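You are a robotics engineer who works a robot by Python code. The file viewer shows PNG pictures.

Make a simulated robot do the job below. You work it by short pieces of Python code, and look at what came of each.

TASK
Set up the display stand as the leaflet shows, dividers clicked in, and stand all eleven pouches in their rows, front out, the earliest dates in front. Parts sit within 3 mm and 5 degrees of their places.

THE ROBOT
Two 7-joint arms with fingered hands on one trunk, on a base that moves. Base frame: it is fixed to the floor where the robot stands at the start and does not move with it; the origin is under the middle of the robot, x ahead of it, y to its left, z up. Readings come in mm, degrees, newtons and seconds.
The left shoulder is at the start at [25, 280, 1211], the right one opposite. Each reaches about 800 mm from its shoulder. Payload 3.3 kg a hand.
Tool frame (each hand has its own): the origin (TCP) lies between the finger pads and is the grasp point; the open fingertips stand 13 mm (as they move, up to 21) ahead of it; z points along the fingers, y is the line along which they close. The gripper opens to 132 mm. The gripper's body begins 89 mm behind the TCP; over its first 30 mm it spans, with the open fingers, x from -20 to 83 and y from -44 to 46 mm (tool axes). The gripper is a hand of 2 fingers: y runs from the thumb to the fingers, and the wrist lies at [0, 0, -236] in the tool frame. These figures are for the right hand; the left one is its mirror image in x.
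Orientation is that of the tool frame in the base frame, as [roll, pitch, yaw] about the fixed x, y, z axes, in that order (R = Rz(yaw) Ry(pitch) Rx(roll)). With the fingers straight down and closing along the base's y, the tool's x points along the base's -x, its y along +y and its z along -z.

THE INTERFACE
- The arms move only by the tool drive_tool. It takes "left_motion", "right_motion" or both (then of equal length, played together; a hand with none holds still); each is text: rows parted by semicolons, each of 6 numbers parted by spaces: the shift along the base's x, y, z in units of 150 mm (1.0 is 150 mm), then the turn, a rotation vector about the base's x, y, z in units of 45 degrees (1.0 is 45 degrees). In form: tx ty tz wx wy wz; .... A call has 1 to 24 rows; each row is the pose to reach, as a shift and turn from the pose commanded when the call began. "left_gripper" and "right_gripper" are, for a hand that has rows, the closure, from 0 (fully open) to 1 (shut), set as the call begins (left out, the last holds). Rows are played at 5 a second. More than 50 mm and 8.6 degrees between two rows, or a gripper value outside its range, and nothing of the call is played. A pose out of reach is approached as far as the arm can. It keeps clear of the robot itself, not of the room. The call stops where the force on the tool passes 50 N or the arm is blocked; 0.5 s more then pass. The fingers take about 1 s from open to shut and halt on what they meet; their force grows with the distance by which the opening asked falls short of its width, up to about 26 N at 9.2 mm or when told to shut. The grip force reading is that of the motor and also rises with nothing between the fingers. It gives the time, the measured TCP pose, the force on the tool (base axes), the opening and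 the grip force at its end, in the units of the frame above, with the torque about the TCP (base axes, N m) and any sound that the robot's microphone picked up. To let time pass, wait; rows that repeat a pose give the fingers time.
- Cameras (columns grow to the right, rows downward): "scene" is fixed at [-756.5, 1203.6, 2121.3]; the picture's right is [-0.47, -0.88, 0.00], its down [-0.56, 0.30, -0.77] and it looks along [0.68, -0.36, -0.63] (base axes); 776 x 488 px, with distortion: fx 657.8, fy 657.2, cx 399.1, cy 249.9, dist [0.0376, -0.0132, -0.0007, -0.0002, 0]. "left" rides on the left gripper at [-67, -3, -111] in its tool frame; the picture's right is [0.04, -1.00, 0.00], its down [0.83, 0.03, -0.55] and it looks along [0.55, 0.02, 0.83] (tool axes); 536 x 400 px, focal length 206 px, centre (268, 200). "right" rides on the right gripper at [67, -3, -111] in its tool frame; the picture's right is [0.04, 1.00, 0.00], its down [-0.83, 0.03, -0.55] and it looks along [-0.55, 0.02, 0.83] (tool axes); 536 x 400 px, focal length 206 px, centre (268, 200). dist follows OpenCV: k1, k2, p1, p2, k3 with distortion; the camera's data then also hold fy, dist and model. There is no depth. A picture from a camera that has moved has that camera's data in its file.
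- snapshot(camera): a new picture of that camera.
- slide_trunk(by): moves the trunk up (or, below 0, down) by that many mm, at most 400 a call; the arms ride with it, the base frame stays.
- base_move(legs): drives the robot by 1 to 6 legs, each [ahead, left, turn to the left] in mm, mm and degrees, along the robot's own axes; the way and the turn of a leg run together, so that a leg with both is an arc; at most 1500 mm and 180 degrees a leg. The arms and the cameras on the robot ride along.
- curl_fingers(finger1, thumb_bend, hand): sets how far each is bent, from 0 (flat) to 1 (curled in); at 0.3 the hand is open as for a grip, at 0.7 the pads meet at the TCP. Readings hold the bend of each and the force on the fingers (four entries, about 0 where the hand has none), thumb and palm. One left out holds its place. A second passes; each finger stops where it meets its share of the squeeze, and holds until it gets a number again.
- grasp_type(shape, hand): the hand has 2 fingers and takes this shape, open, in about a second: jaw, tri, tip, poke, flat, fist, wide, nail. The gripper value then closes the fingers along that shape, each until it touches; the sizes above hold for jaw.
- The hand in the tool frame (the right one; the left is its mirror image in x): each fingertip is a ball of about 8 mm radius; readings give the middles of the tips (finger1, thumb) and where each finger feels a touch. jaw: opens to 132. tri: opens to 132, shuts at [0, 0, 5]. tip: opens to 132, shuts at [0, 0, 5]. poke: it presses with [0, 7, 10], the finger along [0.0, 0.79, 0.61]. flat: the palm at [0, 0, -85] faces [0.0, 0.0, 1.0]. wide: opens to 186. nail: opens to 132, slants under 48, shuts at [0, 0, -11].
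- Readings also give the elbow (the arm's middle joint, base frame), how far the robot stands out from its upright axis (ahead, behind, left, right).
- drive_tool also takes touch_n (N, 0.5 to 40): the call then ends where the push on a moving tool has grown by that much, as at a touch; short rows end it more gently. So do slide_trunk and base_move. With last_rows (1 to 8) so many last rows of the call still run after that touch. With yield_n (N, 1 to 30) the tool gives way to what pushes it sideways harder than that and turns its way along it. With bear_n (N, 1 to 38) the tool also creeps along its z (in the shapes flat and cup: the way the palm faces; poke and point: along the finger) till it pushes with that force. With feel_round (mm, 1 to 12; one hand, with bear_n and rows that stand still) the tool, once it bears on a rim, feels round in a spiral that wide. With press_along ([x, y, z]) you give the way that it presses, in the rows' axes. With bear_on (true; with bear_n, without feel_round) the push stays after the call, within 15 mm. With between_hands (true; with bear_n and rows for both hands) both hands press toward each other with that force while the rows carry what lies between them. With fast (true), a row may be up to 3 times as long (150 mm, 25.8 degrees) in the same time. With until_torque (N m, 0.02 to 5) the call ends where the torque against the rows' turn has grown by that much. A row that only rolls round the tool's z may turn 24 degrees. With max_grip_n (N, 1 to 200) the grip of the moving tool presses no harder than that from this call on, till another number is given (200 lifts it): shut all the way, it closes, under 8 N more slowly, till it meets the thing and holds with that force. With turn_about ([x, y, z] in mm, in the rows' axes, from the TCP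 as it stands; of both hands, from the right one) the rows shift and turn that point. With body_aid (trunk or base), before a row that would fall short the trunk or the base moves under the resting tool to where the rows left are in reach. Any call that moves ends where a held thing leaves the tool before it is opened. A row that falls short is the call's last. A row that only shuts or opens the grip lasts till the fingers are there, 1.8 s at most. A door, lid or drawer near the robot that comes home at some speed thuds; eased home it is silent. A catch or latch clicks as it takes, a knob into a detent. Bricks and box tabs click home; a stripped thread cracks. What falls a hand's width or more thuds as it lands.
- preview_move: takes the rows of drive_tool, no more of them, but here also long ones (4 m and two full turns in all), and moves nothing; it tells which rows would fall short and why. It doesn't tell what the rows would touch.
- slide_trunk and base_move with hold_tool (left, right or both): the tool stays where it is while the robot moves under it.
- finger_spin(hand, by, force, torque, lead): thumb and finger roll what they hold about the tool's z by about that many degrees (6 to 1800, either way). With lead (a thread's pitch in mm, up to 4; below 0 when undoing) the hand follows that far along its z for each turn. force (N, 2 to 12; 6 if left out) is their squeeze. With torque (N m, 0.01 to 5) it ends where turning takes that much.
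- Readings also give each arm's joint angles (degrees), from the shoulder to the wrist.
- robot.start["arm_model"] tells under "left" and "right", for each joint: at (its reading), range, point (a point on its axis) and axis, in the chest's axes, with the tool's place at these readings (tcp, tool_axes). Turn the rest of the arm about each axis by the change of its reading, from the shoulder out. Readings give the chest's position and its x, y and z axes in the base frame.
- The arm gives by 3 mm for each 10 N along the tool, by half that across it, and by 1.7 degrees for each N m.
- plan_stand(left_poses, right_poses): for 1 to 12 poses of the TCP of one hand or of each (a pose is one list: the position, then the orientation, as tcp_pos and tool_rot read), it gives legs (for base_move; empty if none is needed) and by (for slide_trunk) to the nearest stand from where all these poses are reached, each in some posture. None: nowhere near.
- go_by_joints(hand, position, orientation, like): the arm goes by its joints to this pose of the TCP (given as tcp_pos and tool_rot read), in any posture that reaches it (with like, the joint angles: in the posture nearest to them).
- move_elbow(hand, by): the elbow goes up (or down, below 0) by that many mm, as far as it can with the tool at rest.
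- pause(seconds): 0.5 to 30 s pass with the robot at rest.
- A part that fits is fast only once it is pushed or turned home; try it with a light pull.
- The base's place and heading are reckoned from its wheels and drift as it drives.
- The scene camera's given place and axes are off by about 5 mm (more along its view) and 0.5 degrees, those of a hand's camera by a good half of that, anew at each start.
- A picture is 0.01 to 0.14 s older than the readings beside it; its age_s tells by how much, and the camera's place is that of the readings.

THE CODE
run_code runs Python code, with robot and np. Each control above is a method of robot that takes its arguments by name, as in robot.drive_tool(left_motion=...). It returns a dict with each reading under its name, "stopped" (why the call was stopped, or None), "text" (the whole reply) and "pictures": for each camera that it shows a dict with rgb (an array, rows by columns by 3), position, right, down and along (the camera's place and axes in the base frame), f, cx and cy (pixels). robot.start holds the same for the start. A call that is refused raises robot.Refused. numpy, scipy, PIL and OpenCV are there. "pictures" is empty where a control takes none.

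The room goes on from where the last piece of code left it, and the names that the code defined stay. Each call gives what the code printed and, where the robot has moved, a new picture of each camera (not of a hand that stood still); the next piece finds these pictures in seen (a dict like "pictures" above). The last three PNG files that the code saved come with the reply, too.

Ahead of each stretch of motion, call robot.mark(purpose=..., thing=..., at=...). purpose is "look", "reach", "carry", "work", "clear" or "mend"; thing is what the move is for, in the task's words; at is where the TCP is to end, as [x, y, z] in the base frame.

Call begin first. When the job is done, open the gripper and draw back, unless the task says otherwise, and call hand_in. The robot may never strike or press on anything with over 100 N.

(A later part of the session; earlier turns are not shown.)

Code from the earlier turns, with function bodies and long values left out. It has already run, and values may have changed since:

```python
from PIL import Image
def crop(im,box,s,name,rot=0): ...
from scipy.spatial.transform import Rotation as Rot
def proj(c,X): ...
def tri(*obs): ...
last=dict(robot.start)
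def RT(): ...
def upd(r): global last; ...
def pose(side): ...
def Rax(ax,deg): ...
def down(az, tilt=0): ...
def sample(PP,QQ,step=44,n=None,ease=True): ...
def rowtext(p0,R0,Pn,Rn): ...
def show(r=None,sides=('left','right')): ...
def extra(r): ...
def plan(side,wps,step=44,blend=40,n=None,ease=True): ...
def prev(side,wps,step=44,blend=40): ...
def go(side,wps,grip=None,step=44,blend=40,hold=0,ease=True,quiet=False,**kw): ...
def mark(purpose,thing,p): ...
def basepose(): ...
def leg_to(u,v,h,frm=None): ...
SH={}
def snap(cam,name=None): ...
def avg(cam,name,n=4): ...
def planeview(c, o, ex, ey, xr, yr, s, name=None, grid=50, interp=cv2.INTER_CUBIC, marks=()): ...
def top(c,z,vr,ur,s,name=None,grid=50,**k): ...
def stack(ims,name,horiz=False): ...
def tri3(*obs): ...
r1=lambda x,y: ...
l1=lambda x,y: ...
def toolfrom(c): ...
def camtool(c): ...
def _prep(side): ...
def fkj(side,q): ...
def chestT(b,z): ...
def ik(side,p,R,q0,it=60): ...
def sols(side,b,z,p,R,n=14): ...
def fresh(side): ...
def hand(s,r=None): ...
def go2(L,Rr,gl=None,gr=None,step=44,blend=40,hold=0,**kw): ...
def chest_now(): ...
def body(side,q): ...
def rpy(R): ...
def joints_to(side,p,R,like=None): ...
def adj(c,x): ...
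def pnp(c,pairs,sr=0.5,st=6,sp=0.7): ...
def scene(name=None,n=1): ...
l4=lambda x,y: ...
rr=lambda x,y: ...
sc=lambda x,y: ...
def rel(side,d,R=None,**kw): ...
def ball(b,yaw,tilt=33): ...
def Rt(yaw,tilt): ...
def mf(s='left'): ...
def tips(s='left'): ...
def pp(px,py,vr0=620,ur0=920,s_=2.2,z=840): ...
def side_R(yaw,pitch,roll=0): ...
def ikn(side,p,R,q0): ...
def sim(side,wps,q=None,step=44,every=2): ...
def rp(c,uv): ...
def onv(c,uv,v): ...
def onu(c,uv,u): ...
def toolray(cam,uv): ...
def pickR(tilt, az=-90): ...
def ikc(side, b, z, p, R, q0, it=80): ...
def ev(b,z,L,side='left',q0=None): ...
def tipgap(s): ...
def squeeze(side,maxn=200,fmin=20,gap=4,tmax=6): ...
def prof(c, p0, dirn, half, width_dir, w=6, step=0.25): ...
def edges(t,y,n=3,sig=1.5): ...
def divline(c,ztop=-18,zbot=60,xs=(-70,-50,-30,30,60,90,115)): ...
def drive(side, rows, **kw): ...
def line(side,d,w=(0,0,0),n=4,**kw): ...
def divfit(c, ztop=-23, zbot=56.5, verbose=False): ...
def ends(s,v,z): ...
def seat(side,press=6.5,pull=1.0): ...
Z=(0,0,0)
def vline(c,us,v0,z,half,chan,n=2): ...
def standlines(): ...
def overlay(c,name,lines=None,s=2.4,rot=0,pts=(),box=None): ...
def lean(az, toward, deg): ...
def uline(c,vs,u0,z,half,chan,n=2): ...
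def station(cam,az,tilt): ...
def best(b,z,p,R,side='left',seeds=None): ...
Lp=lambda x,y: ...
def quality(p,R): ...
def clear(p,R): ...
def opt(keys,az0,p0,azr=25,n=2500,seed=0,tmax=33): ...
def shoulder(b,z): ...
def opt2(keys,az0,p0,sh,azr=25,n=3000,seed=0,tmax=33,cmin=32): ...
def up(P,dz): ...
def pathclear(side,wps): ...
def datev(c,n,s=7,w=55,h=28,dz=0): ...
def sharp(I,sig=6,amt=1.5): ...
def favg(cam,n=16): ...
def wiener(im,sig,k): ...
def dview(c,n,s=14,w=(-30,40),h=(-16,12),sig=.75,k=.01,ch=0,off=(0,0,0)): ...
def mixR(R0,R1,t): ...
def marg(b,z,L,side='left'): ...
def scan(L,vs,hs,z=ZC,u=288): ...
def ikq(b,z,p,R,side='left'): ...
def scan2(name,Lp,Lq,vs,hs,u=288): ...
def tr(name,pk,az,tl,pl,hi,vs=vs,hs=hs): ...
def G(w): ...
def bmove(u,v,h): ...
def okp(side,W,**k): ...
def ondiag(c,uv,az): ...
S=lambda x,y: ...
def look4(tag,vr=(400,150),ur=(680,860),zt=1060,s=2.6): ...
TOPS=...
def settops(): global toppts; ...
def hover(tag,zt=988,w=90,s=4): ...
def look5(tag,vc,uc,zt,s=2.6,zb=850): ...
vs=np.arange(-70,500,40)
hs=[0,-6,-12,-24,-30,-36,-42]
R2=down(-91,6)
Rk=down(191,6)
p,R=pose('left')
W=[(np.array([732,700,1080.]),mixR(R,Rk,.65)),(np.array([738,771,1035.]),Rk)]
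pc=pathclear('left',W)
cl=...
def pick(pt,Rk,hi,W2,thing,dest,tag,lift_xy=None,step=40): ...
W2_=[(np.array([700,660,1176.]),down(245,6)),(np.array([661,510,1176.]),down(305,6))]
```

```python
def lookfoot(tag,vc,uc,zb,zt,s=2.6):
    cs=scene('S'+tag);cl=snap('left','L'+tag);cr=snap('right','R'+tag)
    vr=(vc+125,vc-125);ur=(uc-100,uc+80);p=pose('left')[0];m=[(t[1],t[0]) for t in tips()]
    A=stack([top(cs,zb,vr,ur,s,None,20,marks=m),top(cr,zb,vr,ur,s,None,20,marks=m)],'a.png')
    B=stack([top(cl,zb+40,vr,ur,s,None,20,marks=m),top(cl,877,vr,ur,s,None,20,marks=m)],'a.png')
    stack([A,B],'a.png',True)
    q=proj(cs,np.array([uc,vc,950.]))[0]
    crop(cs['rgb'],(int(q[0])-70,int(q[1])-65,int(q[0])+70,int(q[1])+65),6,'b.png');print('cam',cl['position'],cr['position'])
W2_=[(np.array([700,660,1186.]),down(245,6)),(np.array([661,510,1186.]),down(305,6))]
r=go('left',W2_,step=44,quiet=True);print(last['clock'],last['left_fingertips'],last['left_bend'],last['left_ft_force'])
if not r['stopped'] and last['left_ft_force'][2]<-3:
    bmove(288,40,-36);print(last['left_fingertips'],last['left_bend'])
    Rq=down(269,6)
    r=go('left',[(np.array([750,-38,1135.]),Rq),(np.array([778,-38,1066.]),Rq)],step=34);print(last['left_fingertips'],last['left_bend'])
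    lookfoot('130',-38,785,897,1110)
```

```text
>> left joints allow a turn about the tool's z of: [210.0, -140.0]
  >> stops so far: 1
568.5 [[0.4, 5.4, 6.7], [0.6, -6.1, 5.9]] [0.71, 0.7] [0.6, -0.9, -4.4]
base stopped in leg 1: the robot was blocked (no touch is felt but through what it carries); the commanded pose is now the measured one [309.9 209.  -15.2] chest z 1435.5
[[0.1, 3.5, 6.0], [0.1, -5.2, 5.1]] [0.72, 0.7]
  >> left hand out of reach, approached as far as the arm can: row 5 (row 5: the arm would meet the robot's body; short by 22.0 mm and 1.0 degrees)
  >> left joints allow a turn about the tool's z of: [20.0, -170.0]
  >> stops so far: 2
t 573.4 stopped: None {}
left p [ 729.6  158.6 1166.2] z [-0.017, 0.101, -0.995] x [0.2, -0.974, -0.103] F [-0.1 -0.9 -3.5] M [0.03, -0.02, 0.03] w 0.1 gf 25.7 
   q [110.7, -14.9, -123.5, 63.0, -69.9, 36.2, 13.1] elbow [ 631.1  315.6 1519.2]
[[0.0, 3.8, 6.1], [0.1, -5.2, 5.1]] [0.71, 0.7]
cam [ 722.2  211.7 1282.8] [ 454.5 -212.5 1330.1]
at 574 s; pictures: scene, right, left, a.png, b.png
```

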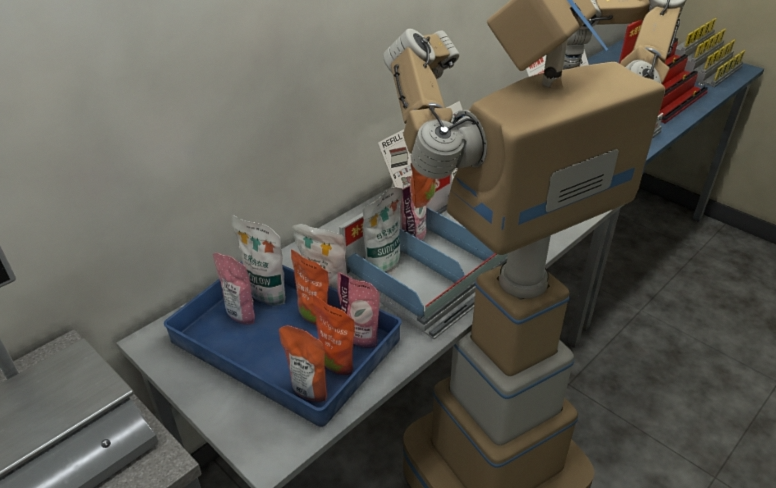

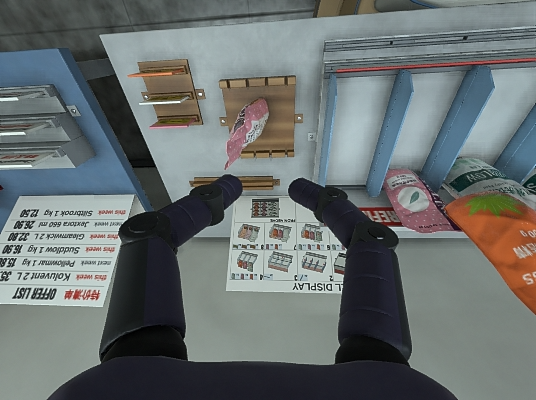

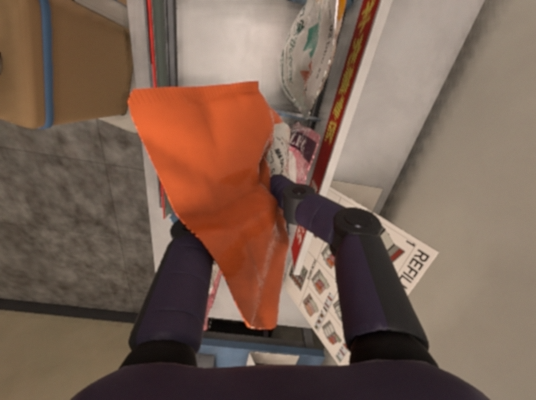

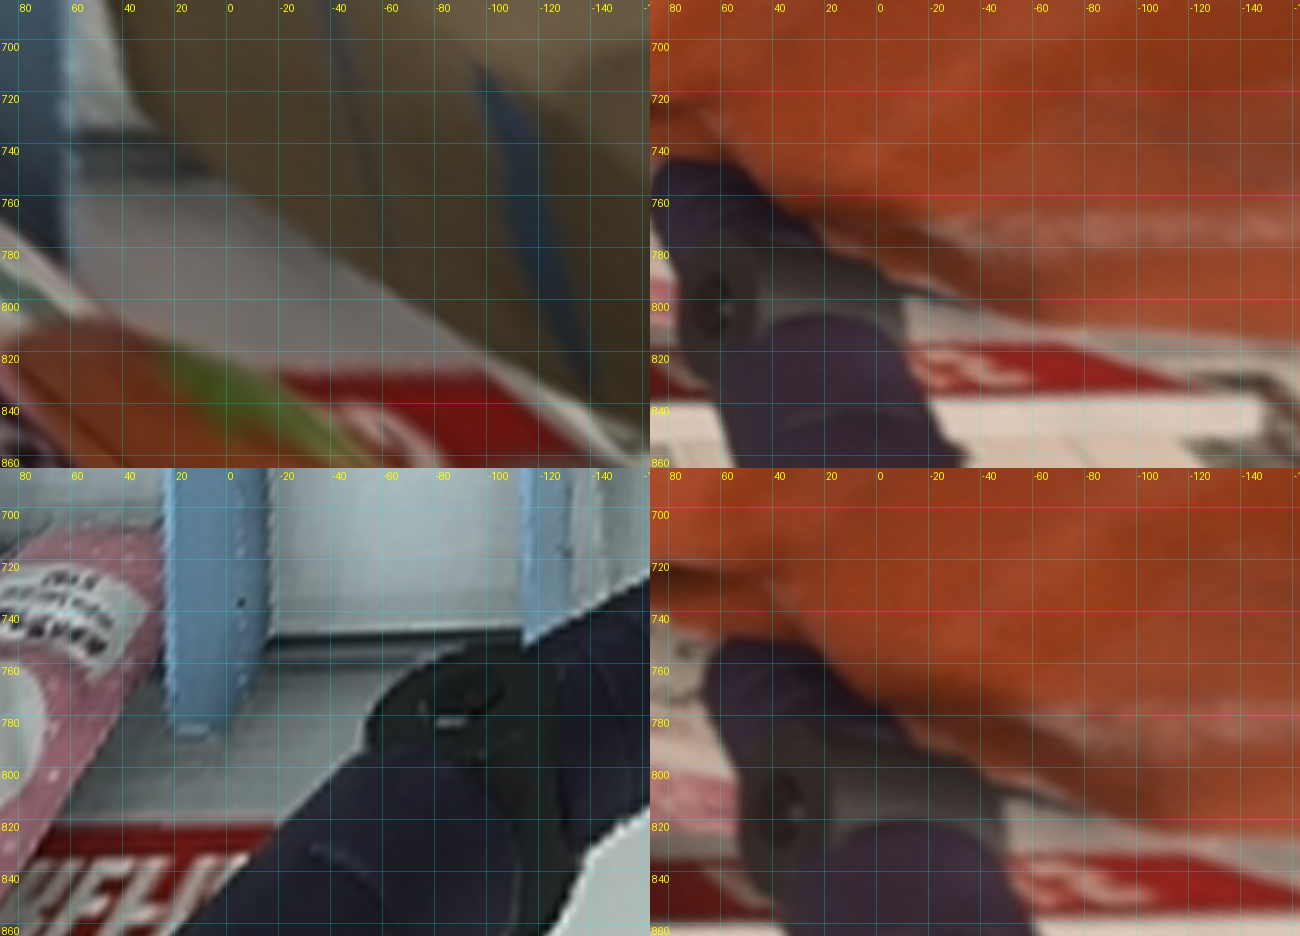

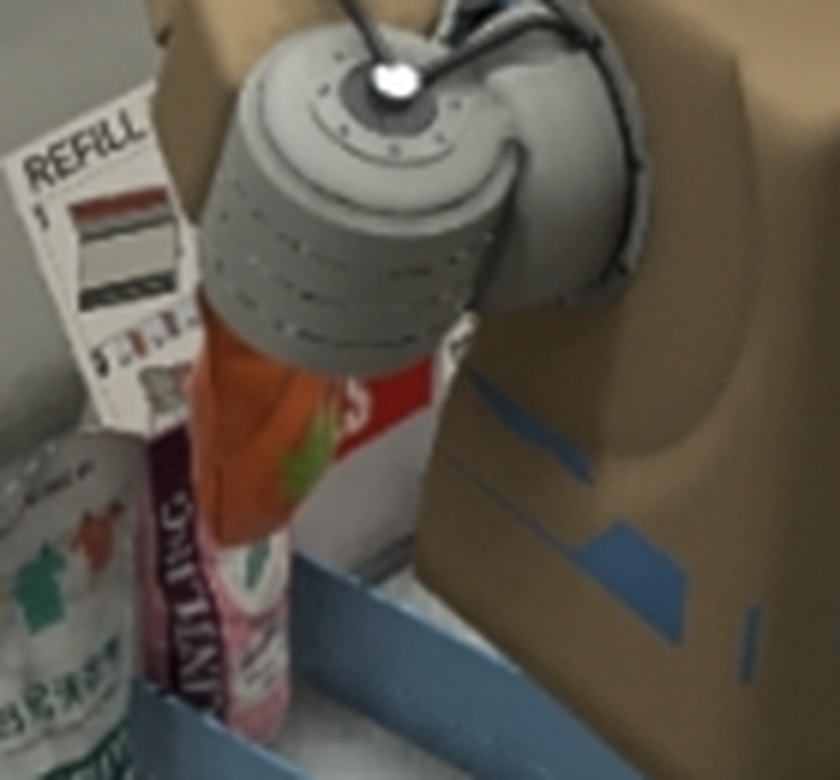

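```python
def arc_umax(a,b):
    d=np.array(b[:2])-np.array(a[:2]);th=np.radians(b[2]-a[2]);L=np.linalg.norm(d)
    if abs(th)<1e-3 or L<1: return max(a[0],b[0])
    t=np.linspace(0,1,41);ang=np.arctan2(d[1],d[0])+(t-.5)*th;k=(th/2)/np.sin(th/2)
    return a[0]+max(0,np.max(np.cumsum(np.cos(ang))*L*k/41))
def bmove(*P,umax=291):
    if np.isscalar(P[0]): P=[P]
    a=tuple(basepose());legs=[]
    for b in P:
        um=arc_umax(a,b)
        if um>max(umax,a[0]+.5):
            # split the leg so that its arcs keep off the table edge
            s=um-max(a[0],b[0]);m=((a[0]+b[0])/2-.75*s*0-s/4,(a[1]+b[1])/2,(a[2]+b[2])/2);m=(min(m[0],umax-s/4-3),m[1],m[2])
            print('split',np.round(m),round(arc_umax(a,m)),round(arc_umax(m,b)));legs+=[leg_to(*m,frm=a),leg_to(*b,frm=m)]
        else: legs.append(leg_to(*b,frm=a))
        a=b
    r=upd(robot.base_move(legs=legs));print('base',r['stopped'],basepose(),'chest z',last['chest position'][2]);return not r['stopped']
mark('mend','orange pouch dated 26 NOV 29',[660,-150,1166])
ok=bmove((280,140,-17),(286,40,-36));print(last['left_fingertips'],last['left_bend'],pose('left')[0])
Rq=down(269,6);W=[(np.array([740,-50,1135.]),Rq),(np.array([778,-38,1066.]),Rq)]
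if ok and okp('left',W,step=34):
    mark('carry','orange pouch dated 26 NOV 29',[786,-38,958])
    r=go('left',W,step=34);print(last['left_fingertips'],last['left_bend'])
    lookfoot('131',-38,785,897,1110)
```

```text
base None [289.3  46.6 -35.4] chest z 1436.0
[[0.1, 4.5, 6.1], [0.1, -5.2, 5.1]] [0.71, 0.7] [ 661.6 -152.8 1165.4]
8 rows: every row is in reach
left fingertips at the last pose, as now bent (base frame): [[747.0, 205.0, 1060.0], [756.0, 208.0, 1061.0]]
  >> left joints allow a turn about the tool's z of: [190.0, -180.0]
  >> stops so far: 2
t 579.6 stopped: None {}
left p [ 778.   -36.6 1066.3] z [-0.001, 0.105, -0.995] x [-0.023, -0.994, -0.105] F [ 0.2  0.8 -4.7] M [0.05, -0.02, -0.01] w 0.1 gf 26.1 
   q [98.9, 8.7, -129.0, 70.9, -62.5, 20.8, 7.2] elbow [ 715.6  114.1 1462.8]
[[0.5, 5.6, 7.6], [0.1, -5.2, 5.1]] [0.7, 0.7]
cam [ 782.4   16.8 1184.8] [ 275.3 -401.9 1330.4]
at 580 s; pictures: scene, right, left, a.png, b.png
```

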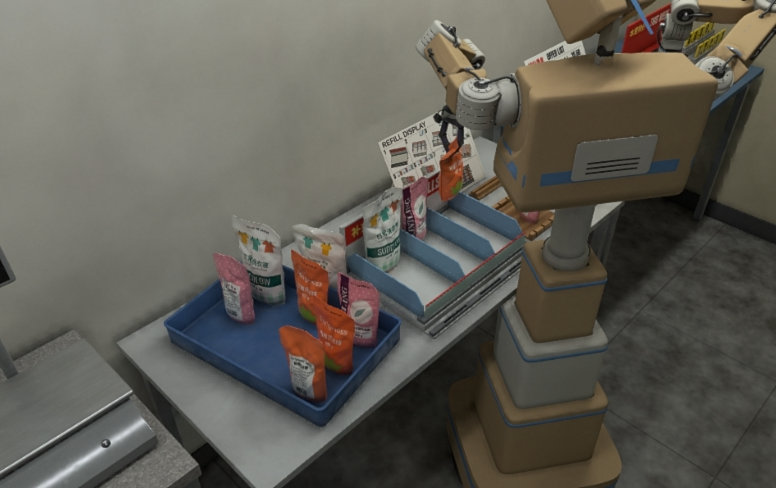

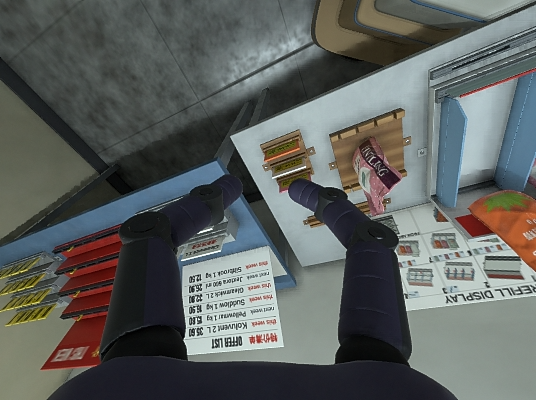

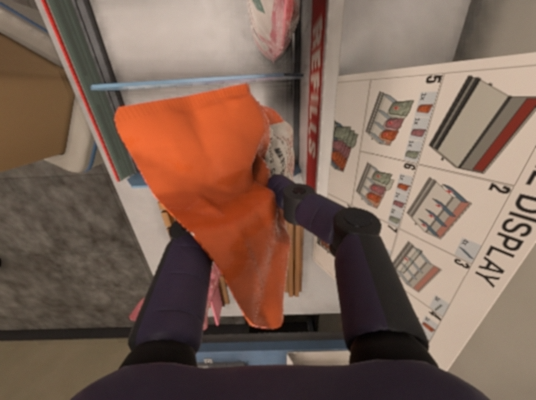

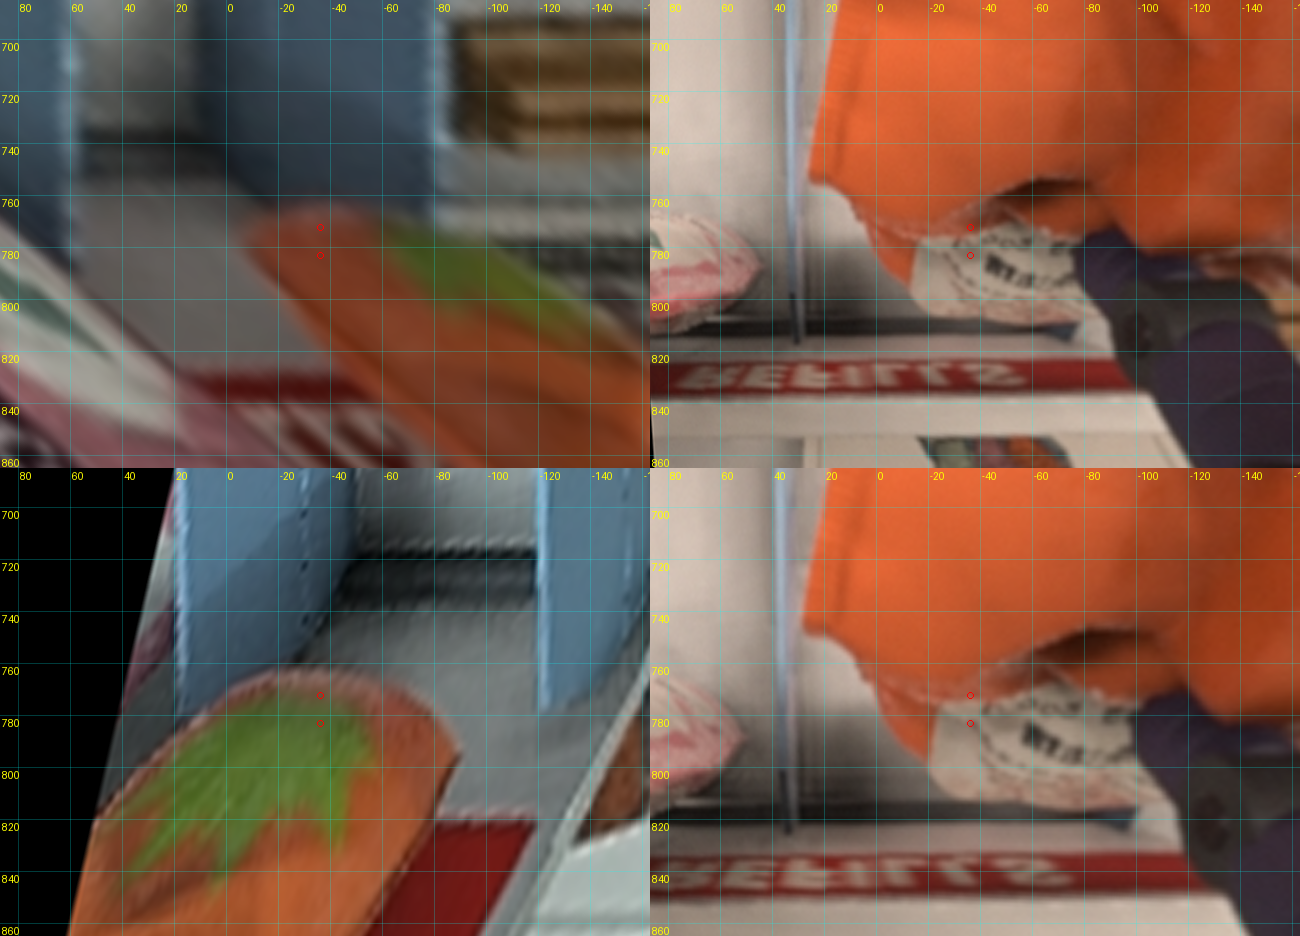

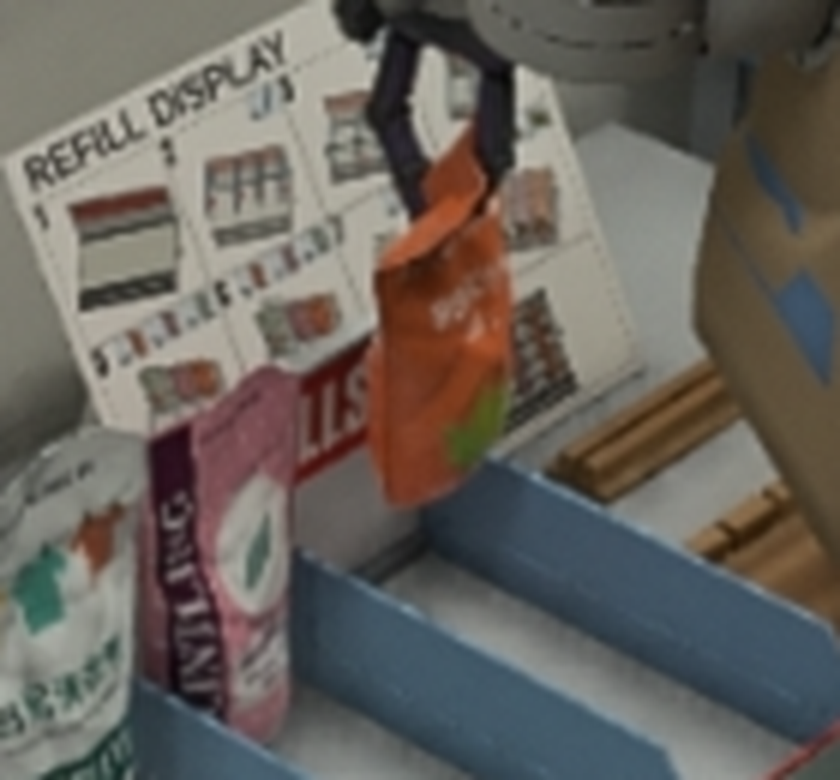

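```python
Rq=down(259,6)
r=go('left',[(np.array([784,-27,1020.]),Rq),(np.array([785,-26,974.]),Rq)],step=20,hold=1,quiet=True)
r=drive('left',[((0,0,-3*i),Z) for i in range(1,11)],touch_n=3)
print(last['left_fingertips'],last['left_bend'])
look5('132',-36,785,1008)
cr=SH['R132'];crop(cr['rgb'],(420,120,536,280),6,'b.png')
```

```text
>> left joints allow a turn about the tool's z of: [170.0, -210.0]
  >> stops so far: 2
  >> left joints allow a turn about the tool's z of: [170.0, -220.0]
  >> stops so far: 2
  >> stopped in row 4 (left hand): the force on the tool changed by as much as was asked; the commanded pose now lies on the row's line, as far along as the tool got
t 585.6 stopped: stopped in row 4 (left hand): the force on the tool changed by as much as was asked; the commanded pose now lies on the row's line, as far along as the tool got {}
left p [787.3 -32.9 973.7] z [0.026, 0.082, -0.996] x [-0.185, -0.979, -0.085] F [ 0.2 -5.8  3.2] M [-0.07, -0.01, 0.08] w 0.1 gf 25.2 
   q [83.2, 7.3, -126.6, 56.6, -58.9, 11.8, -10.4] elbow [ 711.7  109.5 1384.2]
[[0.8, 4.7, 5.1], [0.0, -7.3, 5.2]] [0.72, 0.7]
at 586 s; pictures: scene, left, a.png, b.png
```

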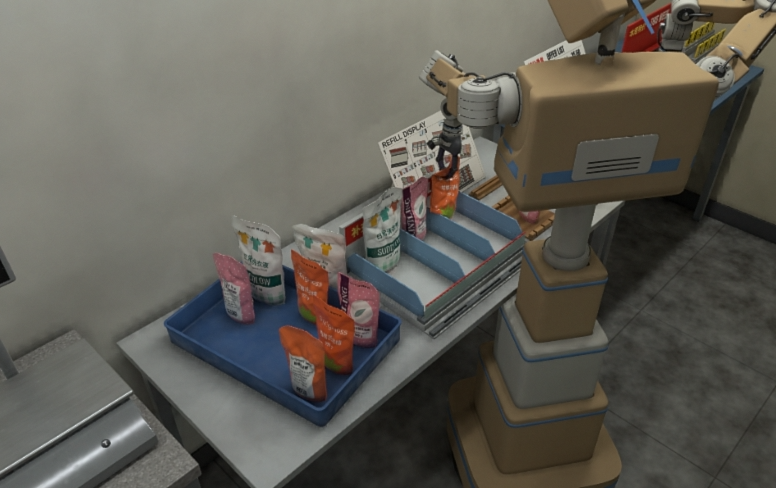

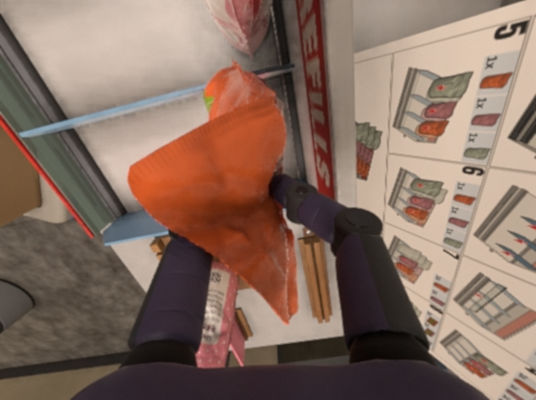

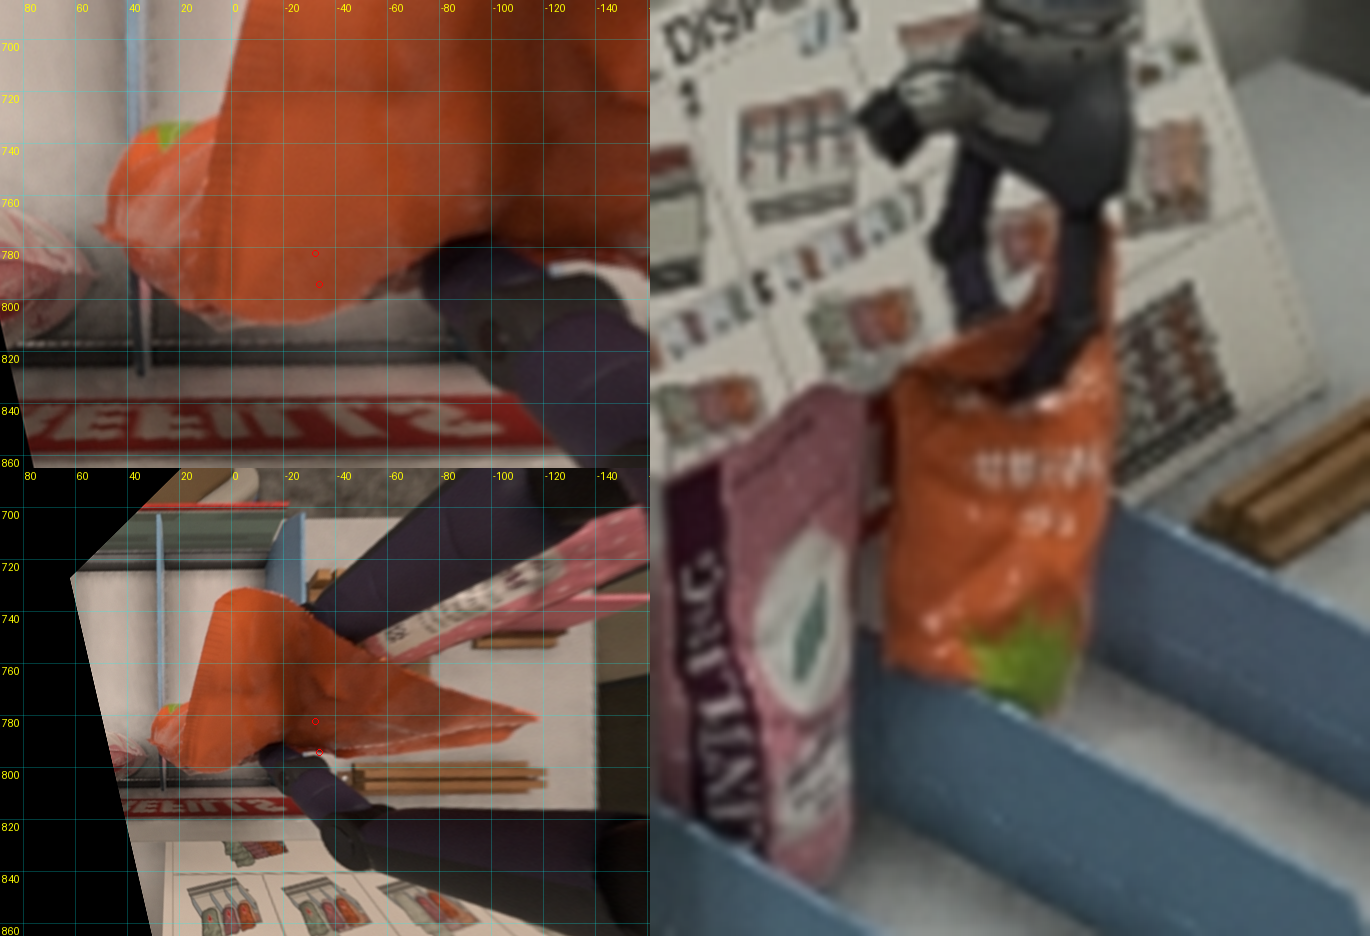

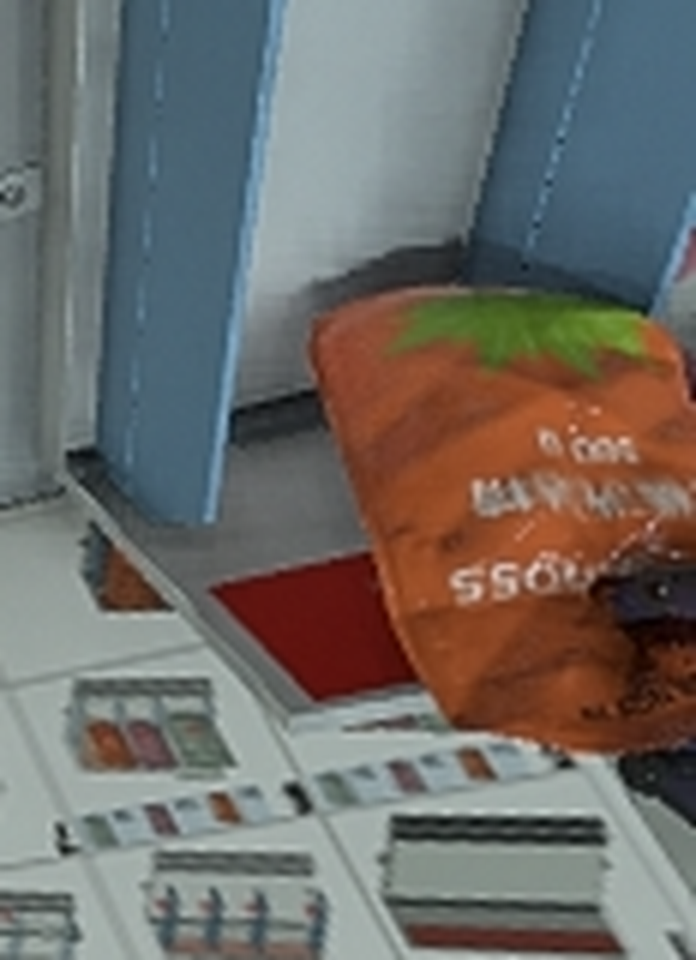

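```python
mark('mend','orange pouch dated 26 NOV 29',[786,-38,1050])
Rq=down(260,6)
r=go('left',[(np.array([786,-34,1010.]),Rq),(np.array([786,-38,1052.]),Rq)],step=16,hold=4);print(mf('left'),last['left_fingertips'],last['left_bend'])
lookfoot('133',-38,785,890,1110)
```

```text
>> left joints allow a turn about the tool's z of: [180.0, -190.0]
  >> stops so far: 2
t 589.2 stopped: None {}
left p [ 784.5  -34.5 1050. ] z [0.018, 0.11, -0.994] x [-0.178, -0.978, -0.111] F [-0.2 -0.4 -5.5] M [-0.11, -0.1, 0.0] w 0.1 gf 25.7 
   q [93.0, 9.6, -122.2, 65.6, -68.3, 14.5, -7.6] elbow [ 719.7  118.  1435.3]
[-0.   0.  -5.1] [[0.8, 4.7, 5.1], [0.4, -5.7, 6.1]] [0.72, 0.7]
cam [ 797.8   17.9 1167.3] [ 275.2 -401.8 1330.5]
at 590 s; pictures: scene, left, a.png, b.png
```

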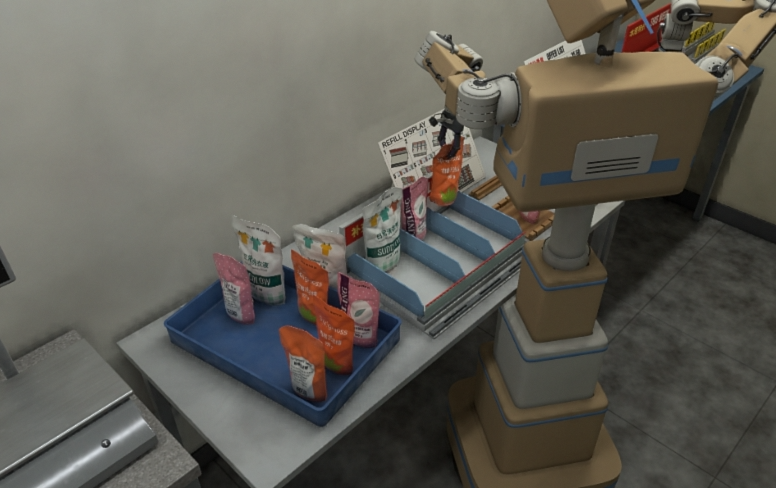

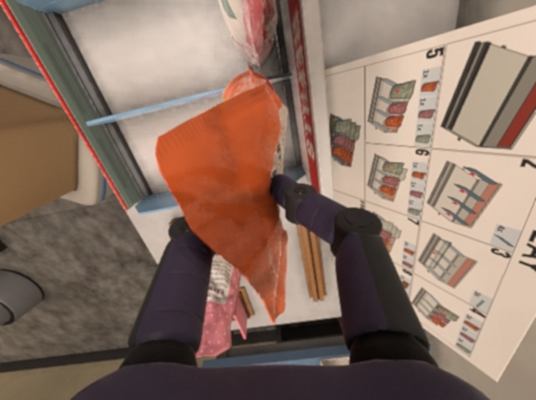

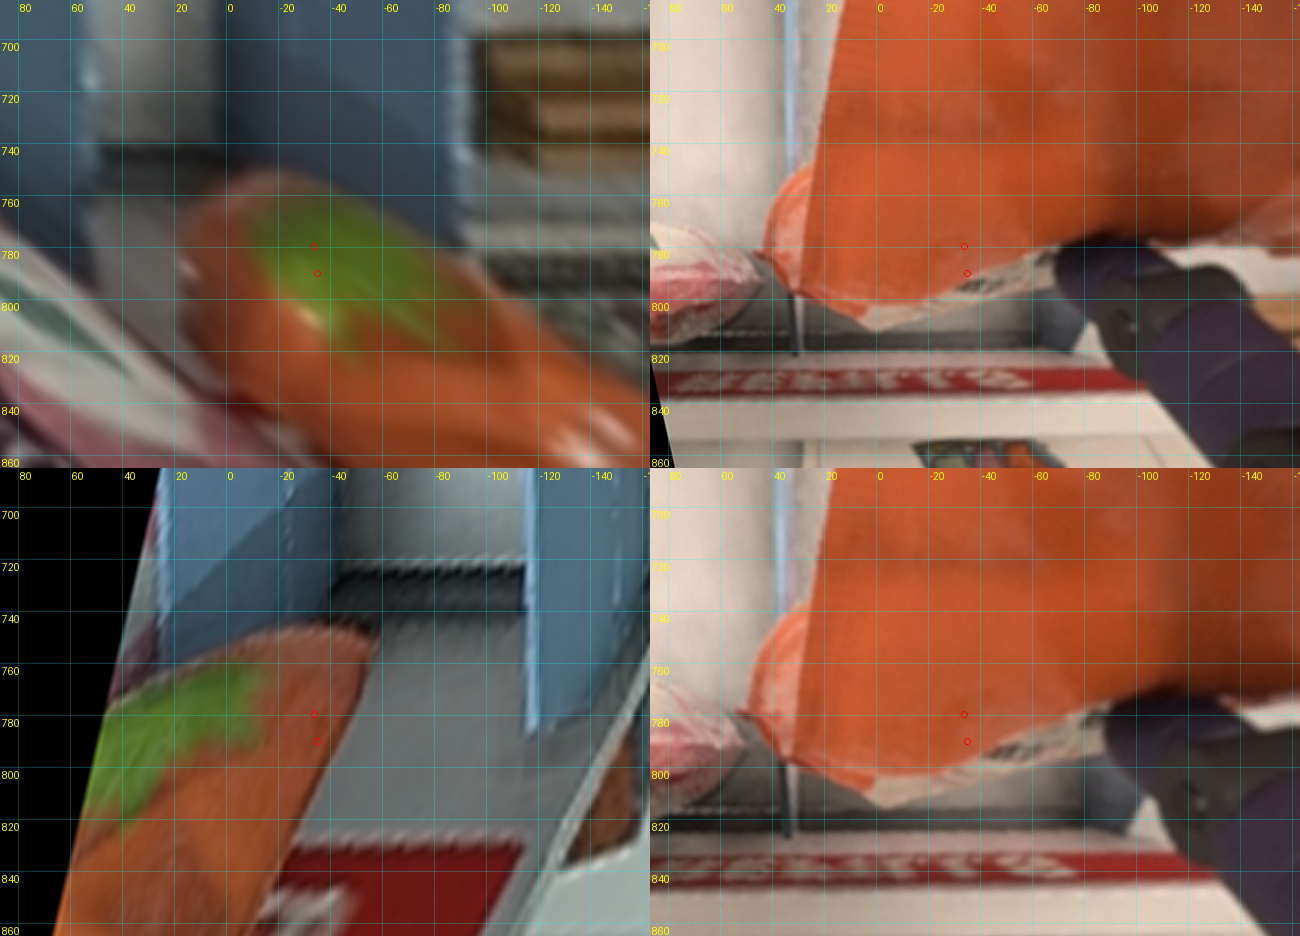

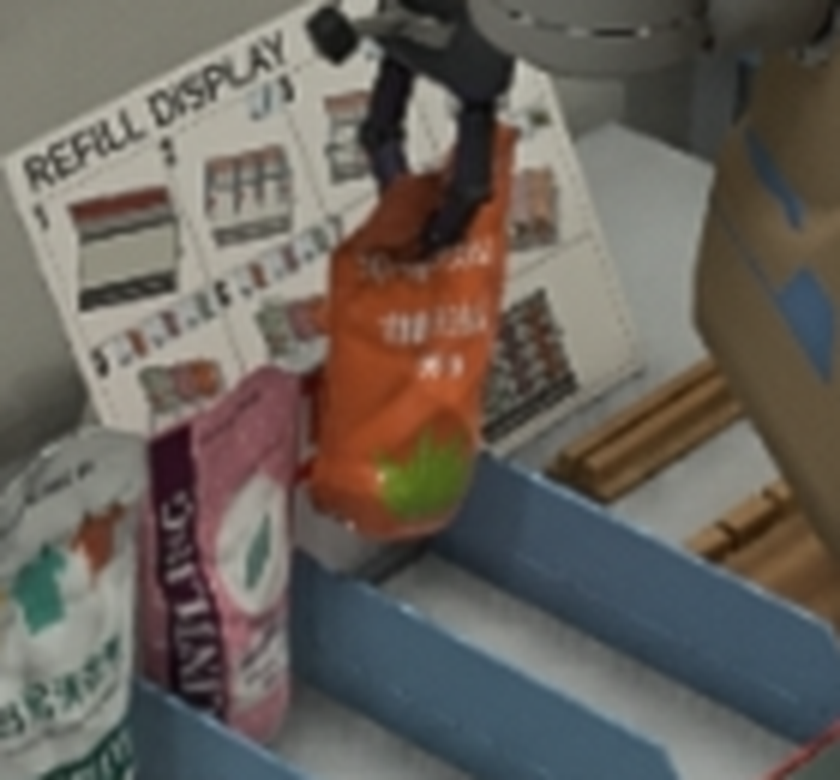

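```python
cs=scene('S133',4);cl=avg('left','L133',3);cr=avg('right','R133',3)
q=proj(cs,np.array([785,-38,950.]))[0];o=(int(q[0])-70,int(q[1])-65)
print('+v end',tri((cs,(o[0]+312/6,o[1]+497/6)),(cl,(249,68))))
crop(cr['rgb'],(440,150,536,290),8,'a.png');crop(cs['rgb'],(o[0]+40,o[1]+5,o[0]+100,o[1]+105),11,'b.png');print(o)
r=upd(robot.pause(seconds=0.5));print(mf('left'),np.round(RT().T@np.array(last['left_ft_torque']),3),{k:v for k,v in last.items() if 'mean' in k})
```

```text
+v end (array([784.5,  46.6, 924.3]), array([1.9, 1.9]))
(378, 116)
[-0.2 -0.  -5. ] [-0.1 -0.1  0. ] {'left_mean force': [-0.19, -0.11, -5.04], 'right_mean force': [-0.2, -0.38, 0.04]}
at 595 s; pictures: scene, a.png, b.png
```

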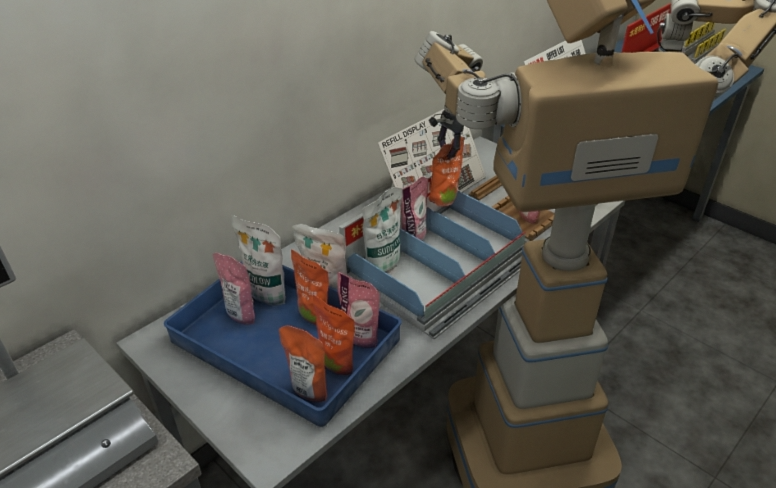

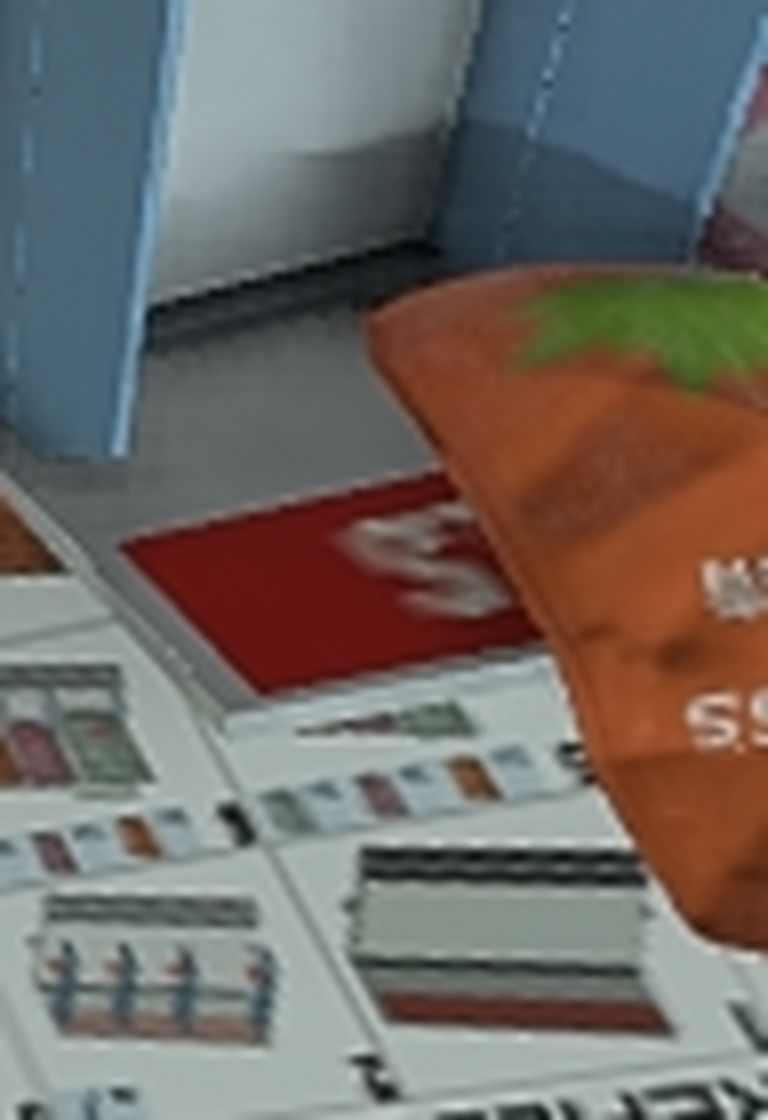

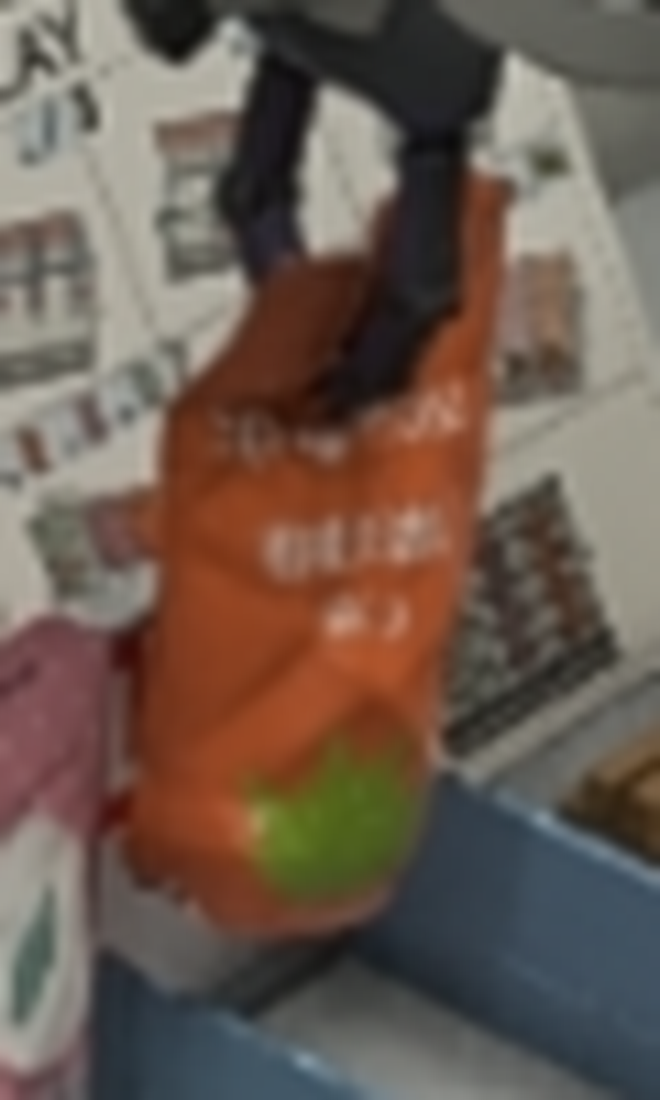

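```python
p,R=pose('left')
Rq=Rax([0,0,1],12)@Rax([0,1,0],-5)@Rax([1,0,0],-12)@R
W=[(np.array([786,-36,1058.]),Rq)]
rv=Rot.from_matrix(Rq@R.T).as_rotvec(degrees=True);d=W[0][0]-p
if okp('left',W):
    r=drive('left',[(d*t,rv*t) for t in (.08,.25,.5,.75,.92,1,1,1,1)]);print(mf('left'),last['left_fingertips'],last['left_bend'])
    lookfoot('134',-38,785,900,1110)
```

```text
3 rows: every row is in reach
left fingertips at the last pose, as now bent (base frame): [[755.0, 207.0, 1053.0], [765.0, 210.0, 1053.0]]
  >> left joints allow a turn about the tool's z of: [190.0, -170.0]
  >> stops so far: 2
t 598.9 stopped: None {}
left p [ 784.6  -35.4 1058.4] z [0.124, -0.075, -0.989] x [0.024, -0.997, 0.078] F [-0.2  1.6 -5.1] M [0.0, -0.03, 0.0] w 0.1 gf 25.4 
   q [93.4, 22.9, -115.0, 87.2, -63.3, -3.6, 11.6] elbow [ 745.2  175.  1439.2]
[ 0.1  0.2 -5. ] [[0.8, 4.7, 5.1], [0.4, -5.7, 6.1]] [0.71, 0.7]
cam [ 774.5   39.1 1162.6] [ 275.4 -401.5 1330.5]
at 599 s; pictures: scene, left, a.png, b.png
```

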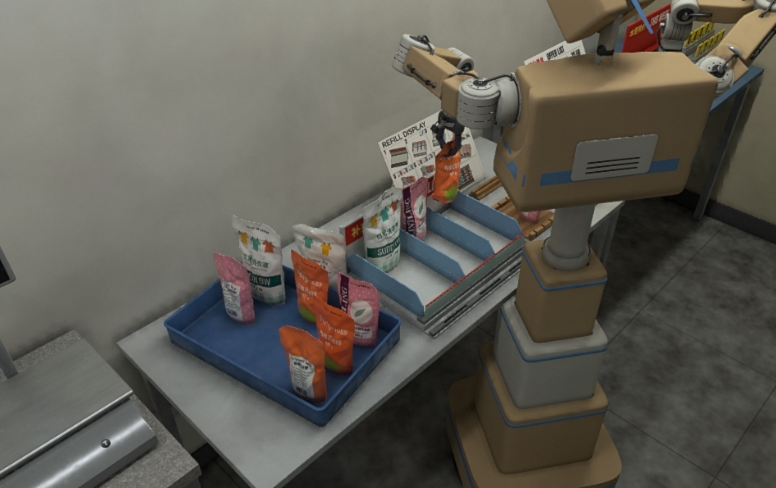

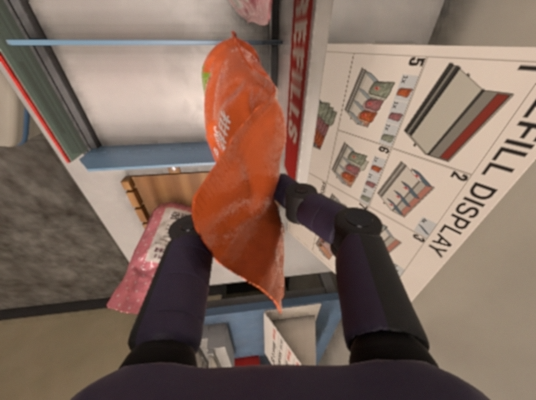

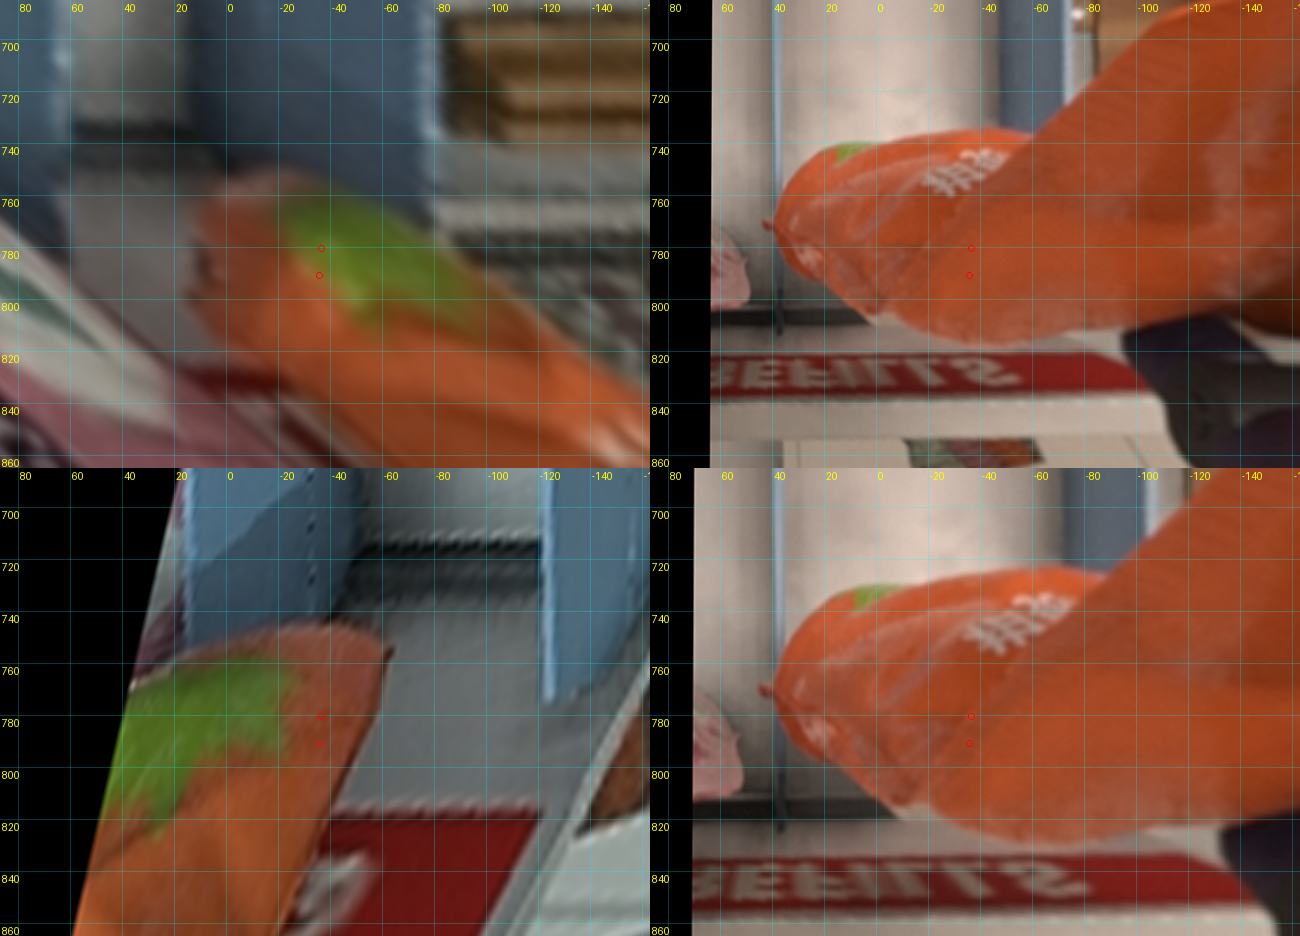

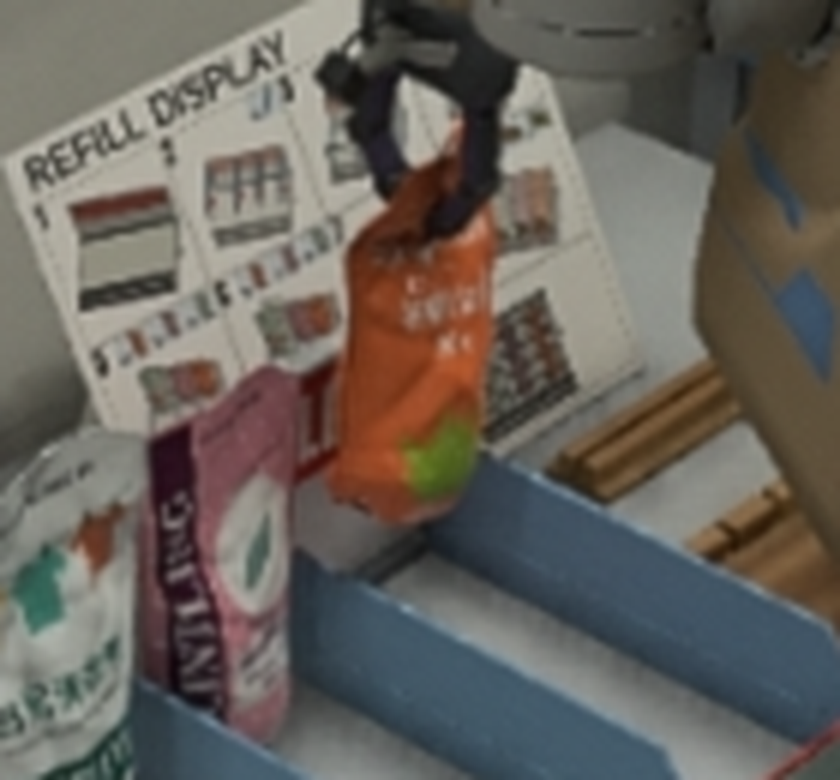

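```python
cs=scene('S135',2);cr=snap('right','R135')
Ms=[]
for i in range(6):
    r=robot.snapshot(camera='left')
    if 'left_ft_torque' in r: Ms.append(RT().T@np.array(r['left_ft_torque']))
print(np.round(Ms,3).tolist())
m=[(t[1],-t[2]) for t in tips()]
stack([planeview(c,(772,0,0),(0,1,0),(0,0,-1),(90,-150),(-1130,-850),3,None,20,marks=m) for c in (cs,cr)],'a.png',True)
```

```text
[]
at 603 s; pictures: a.png
```

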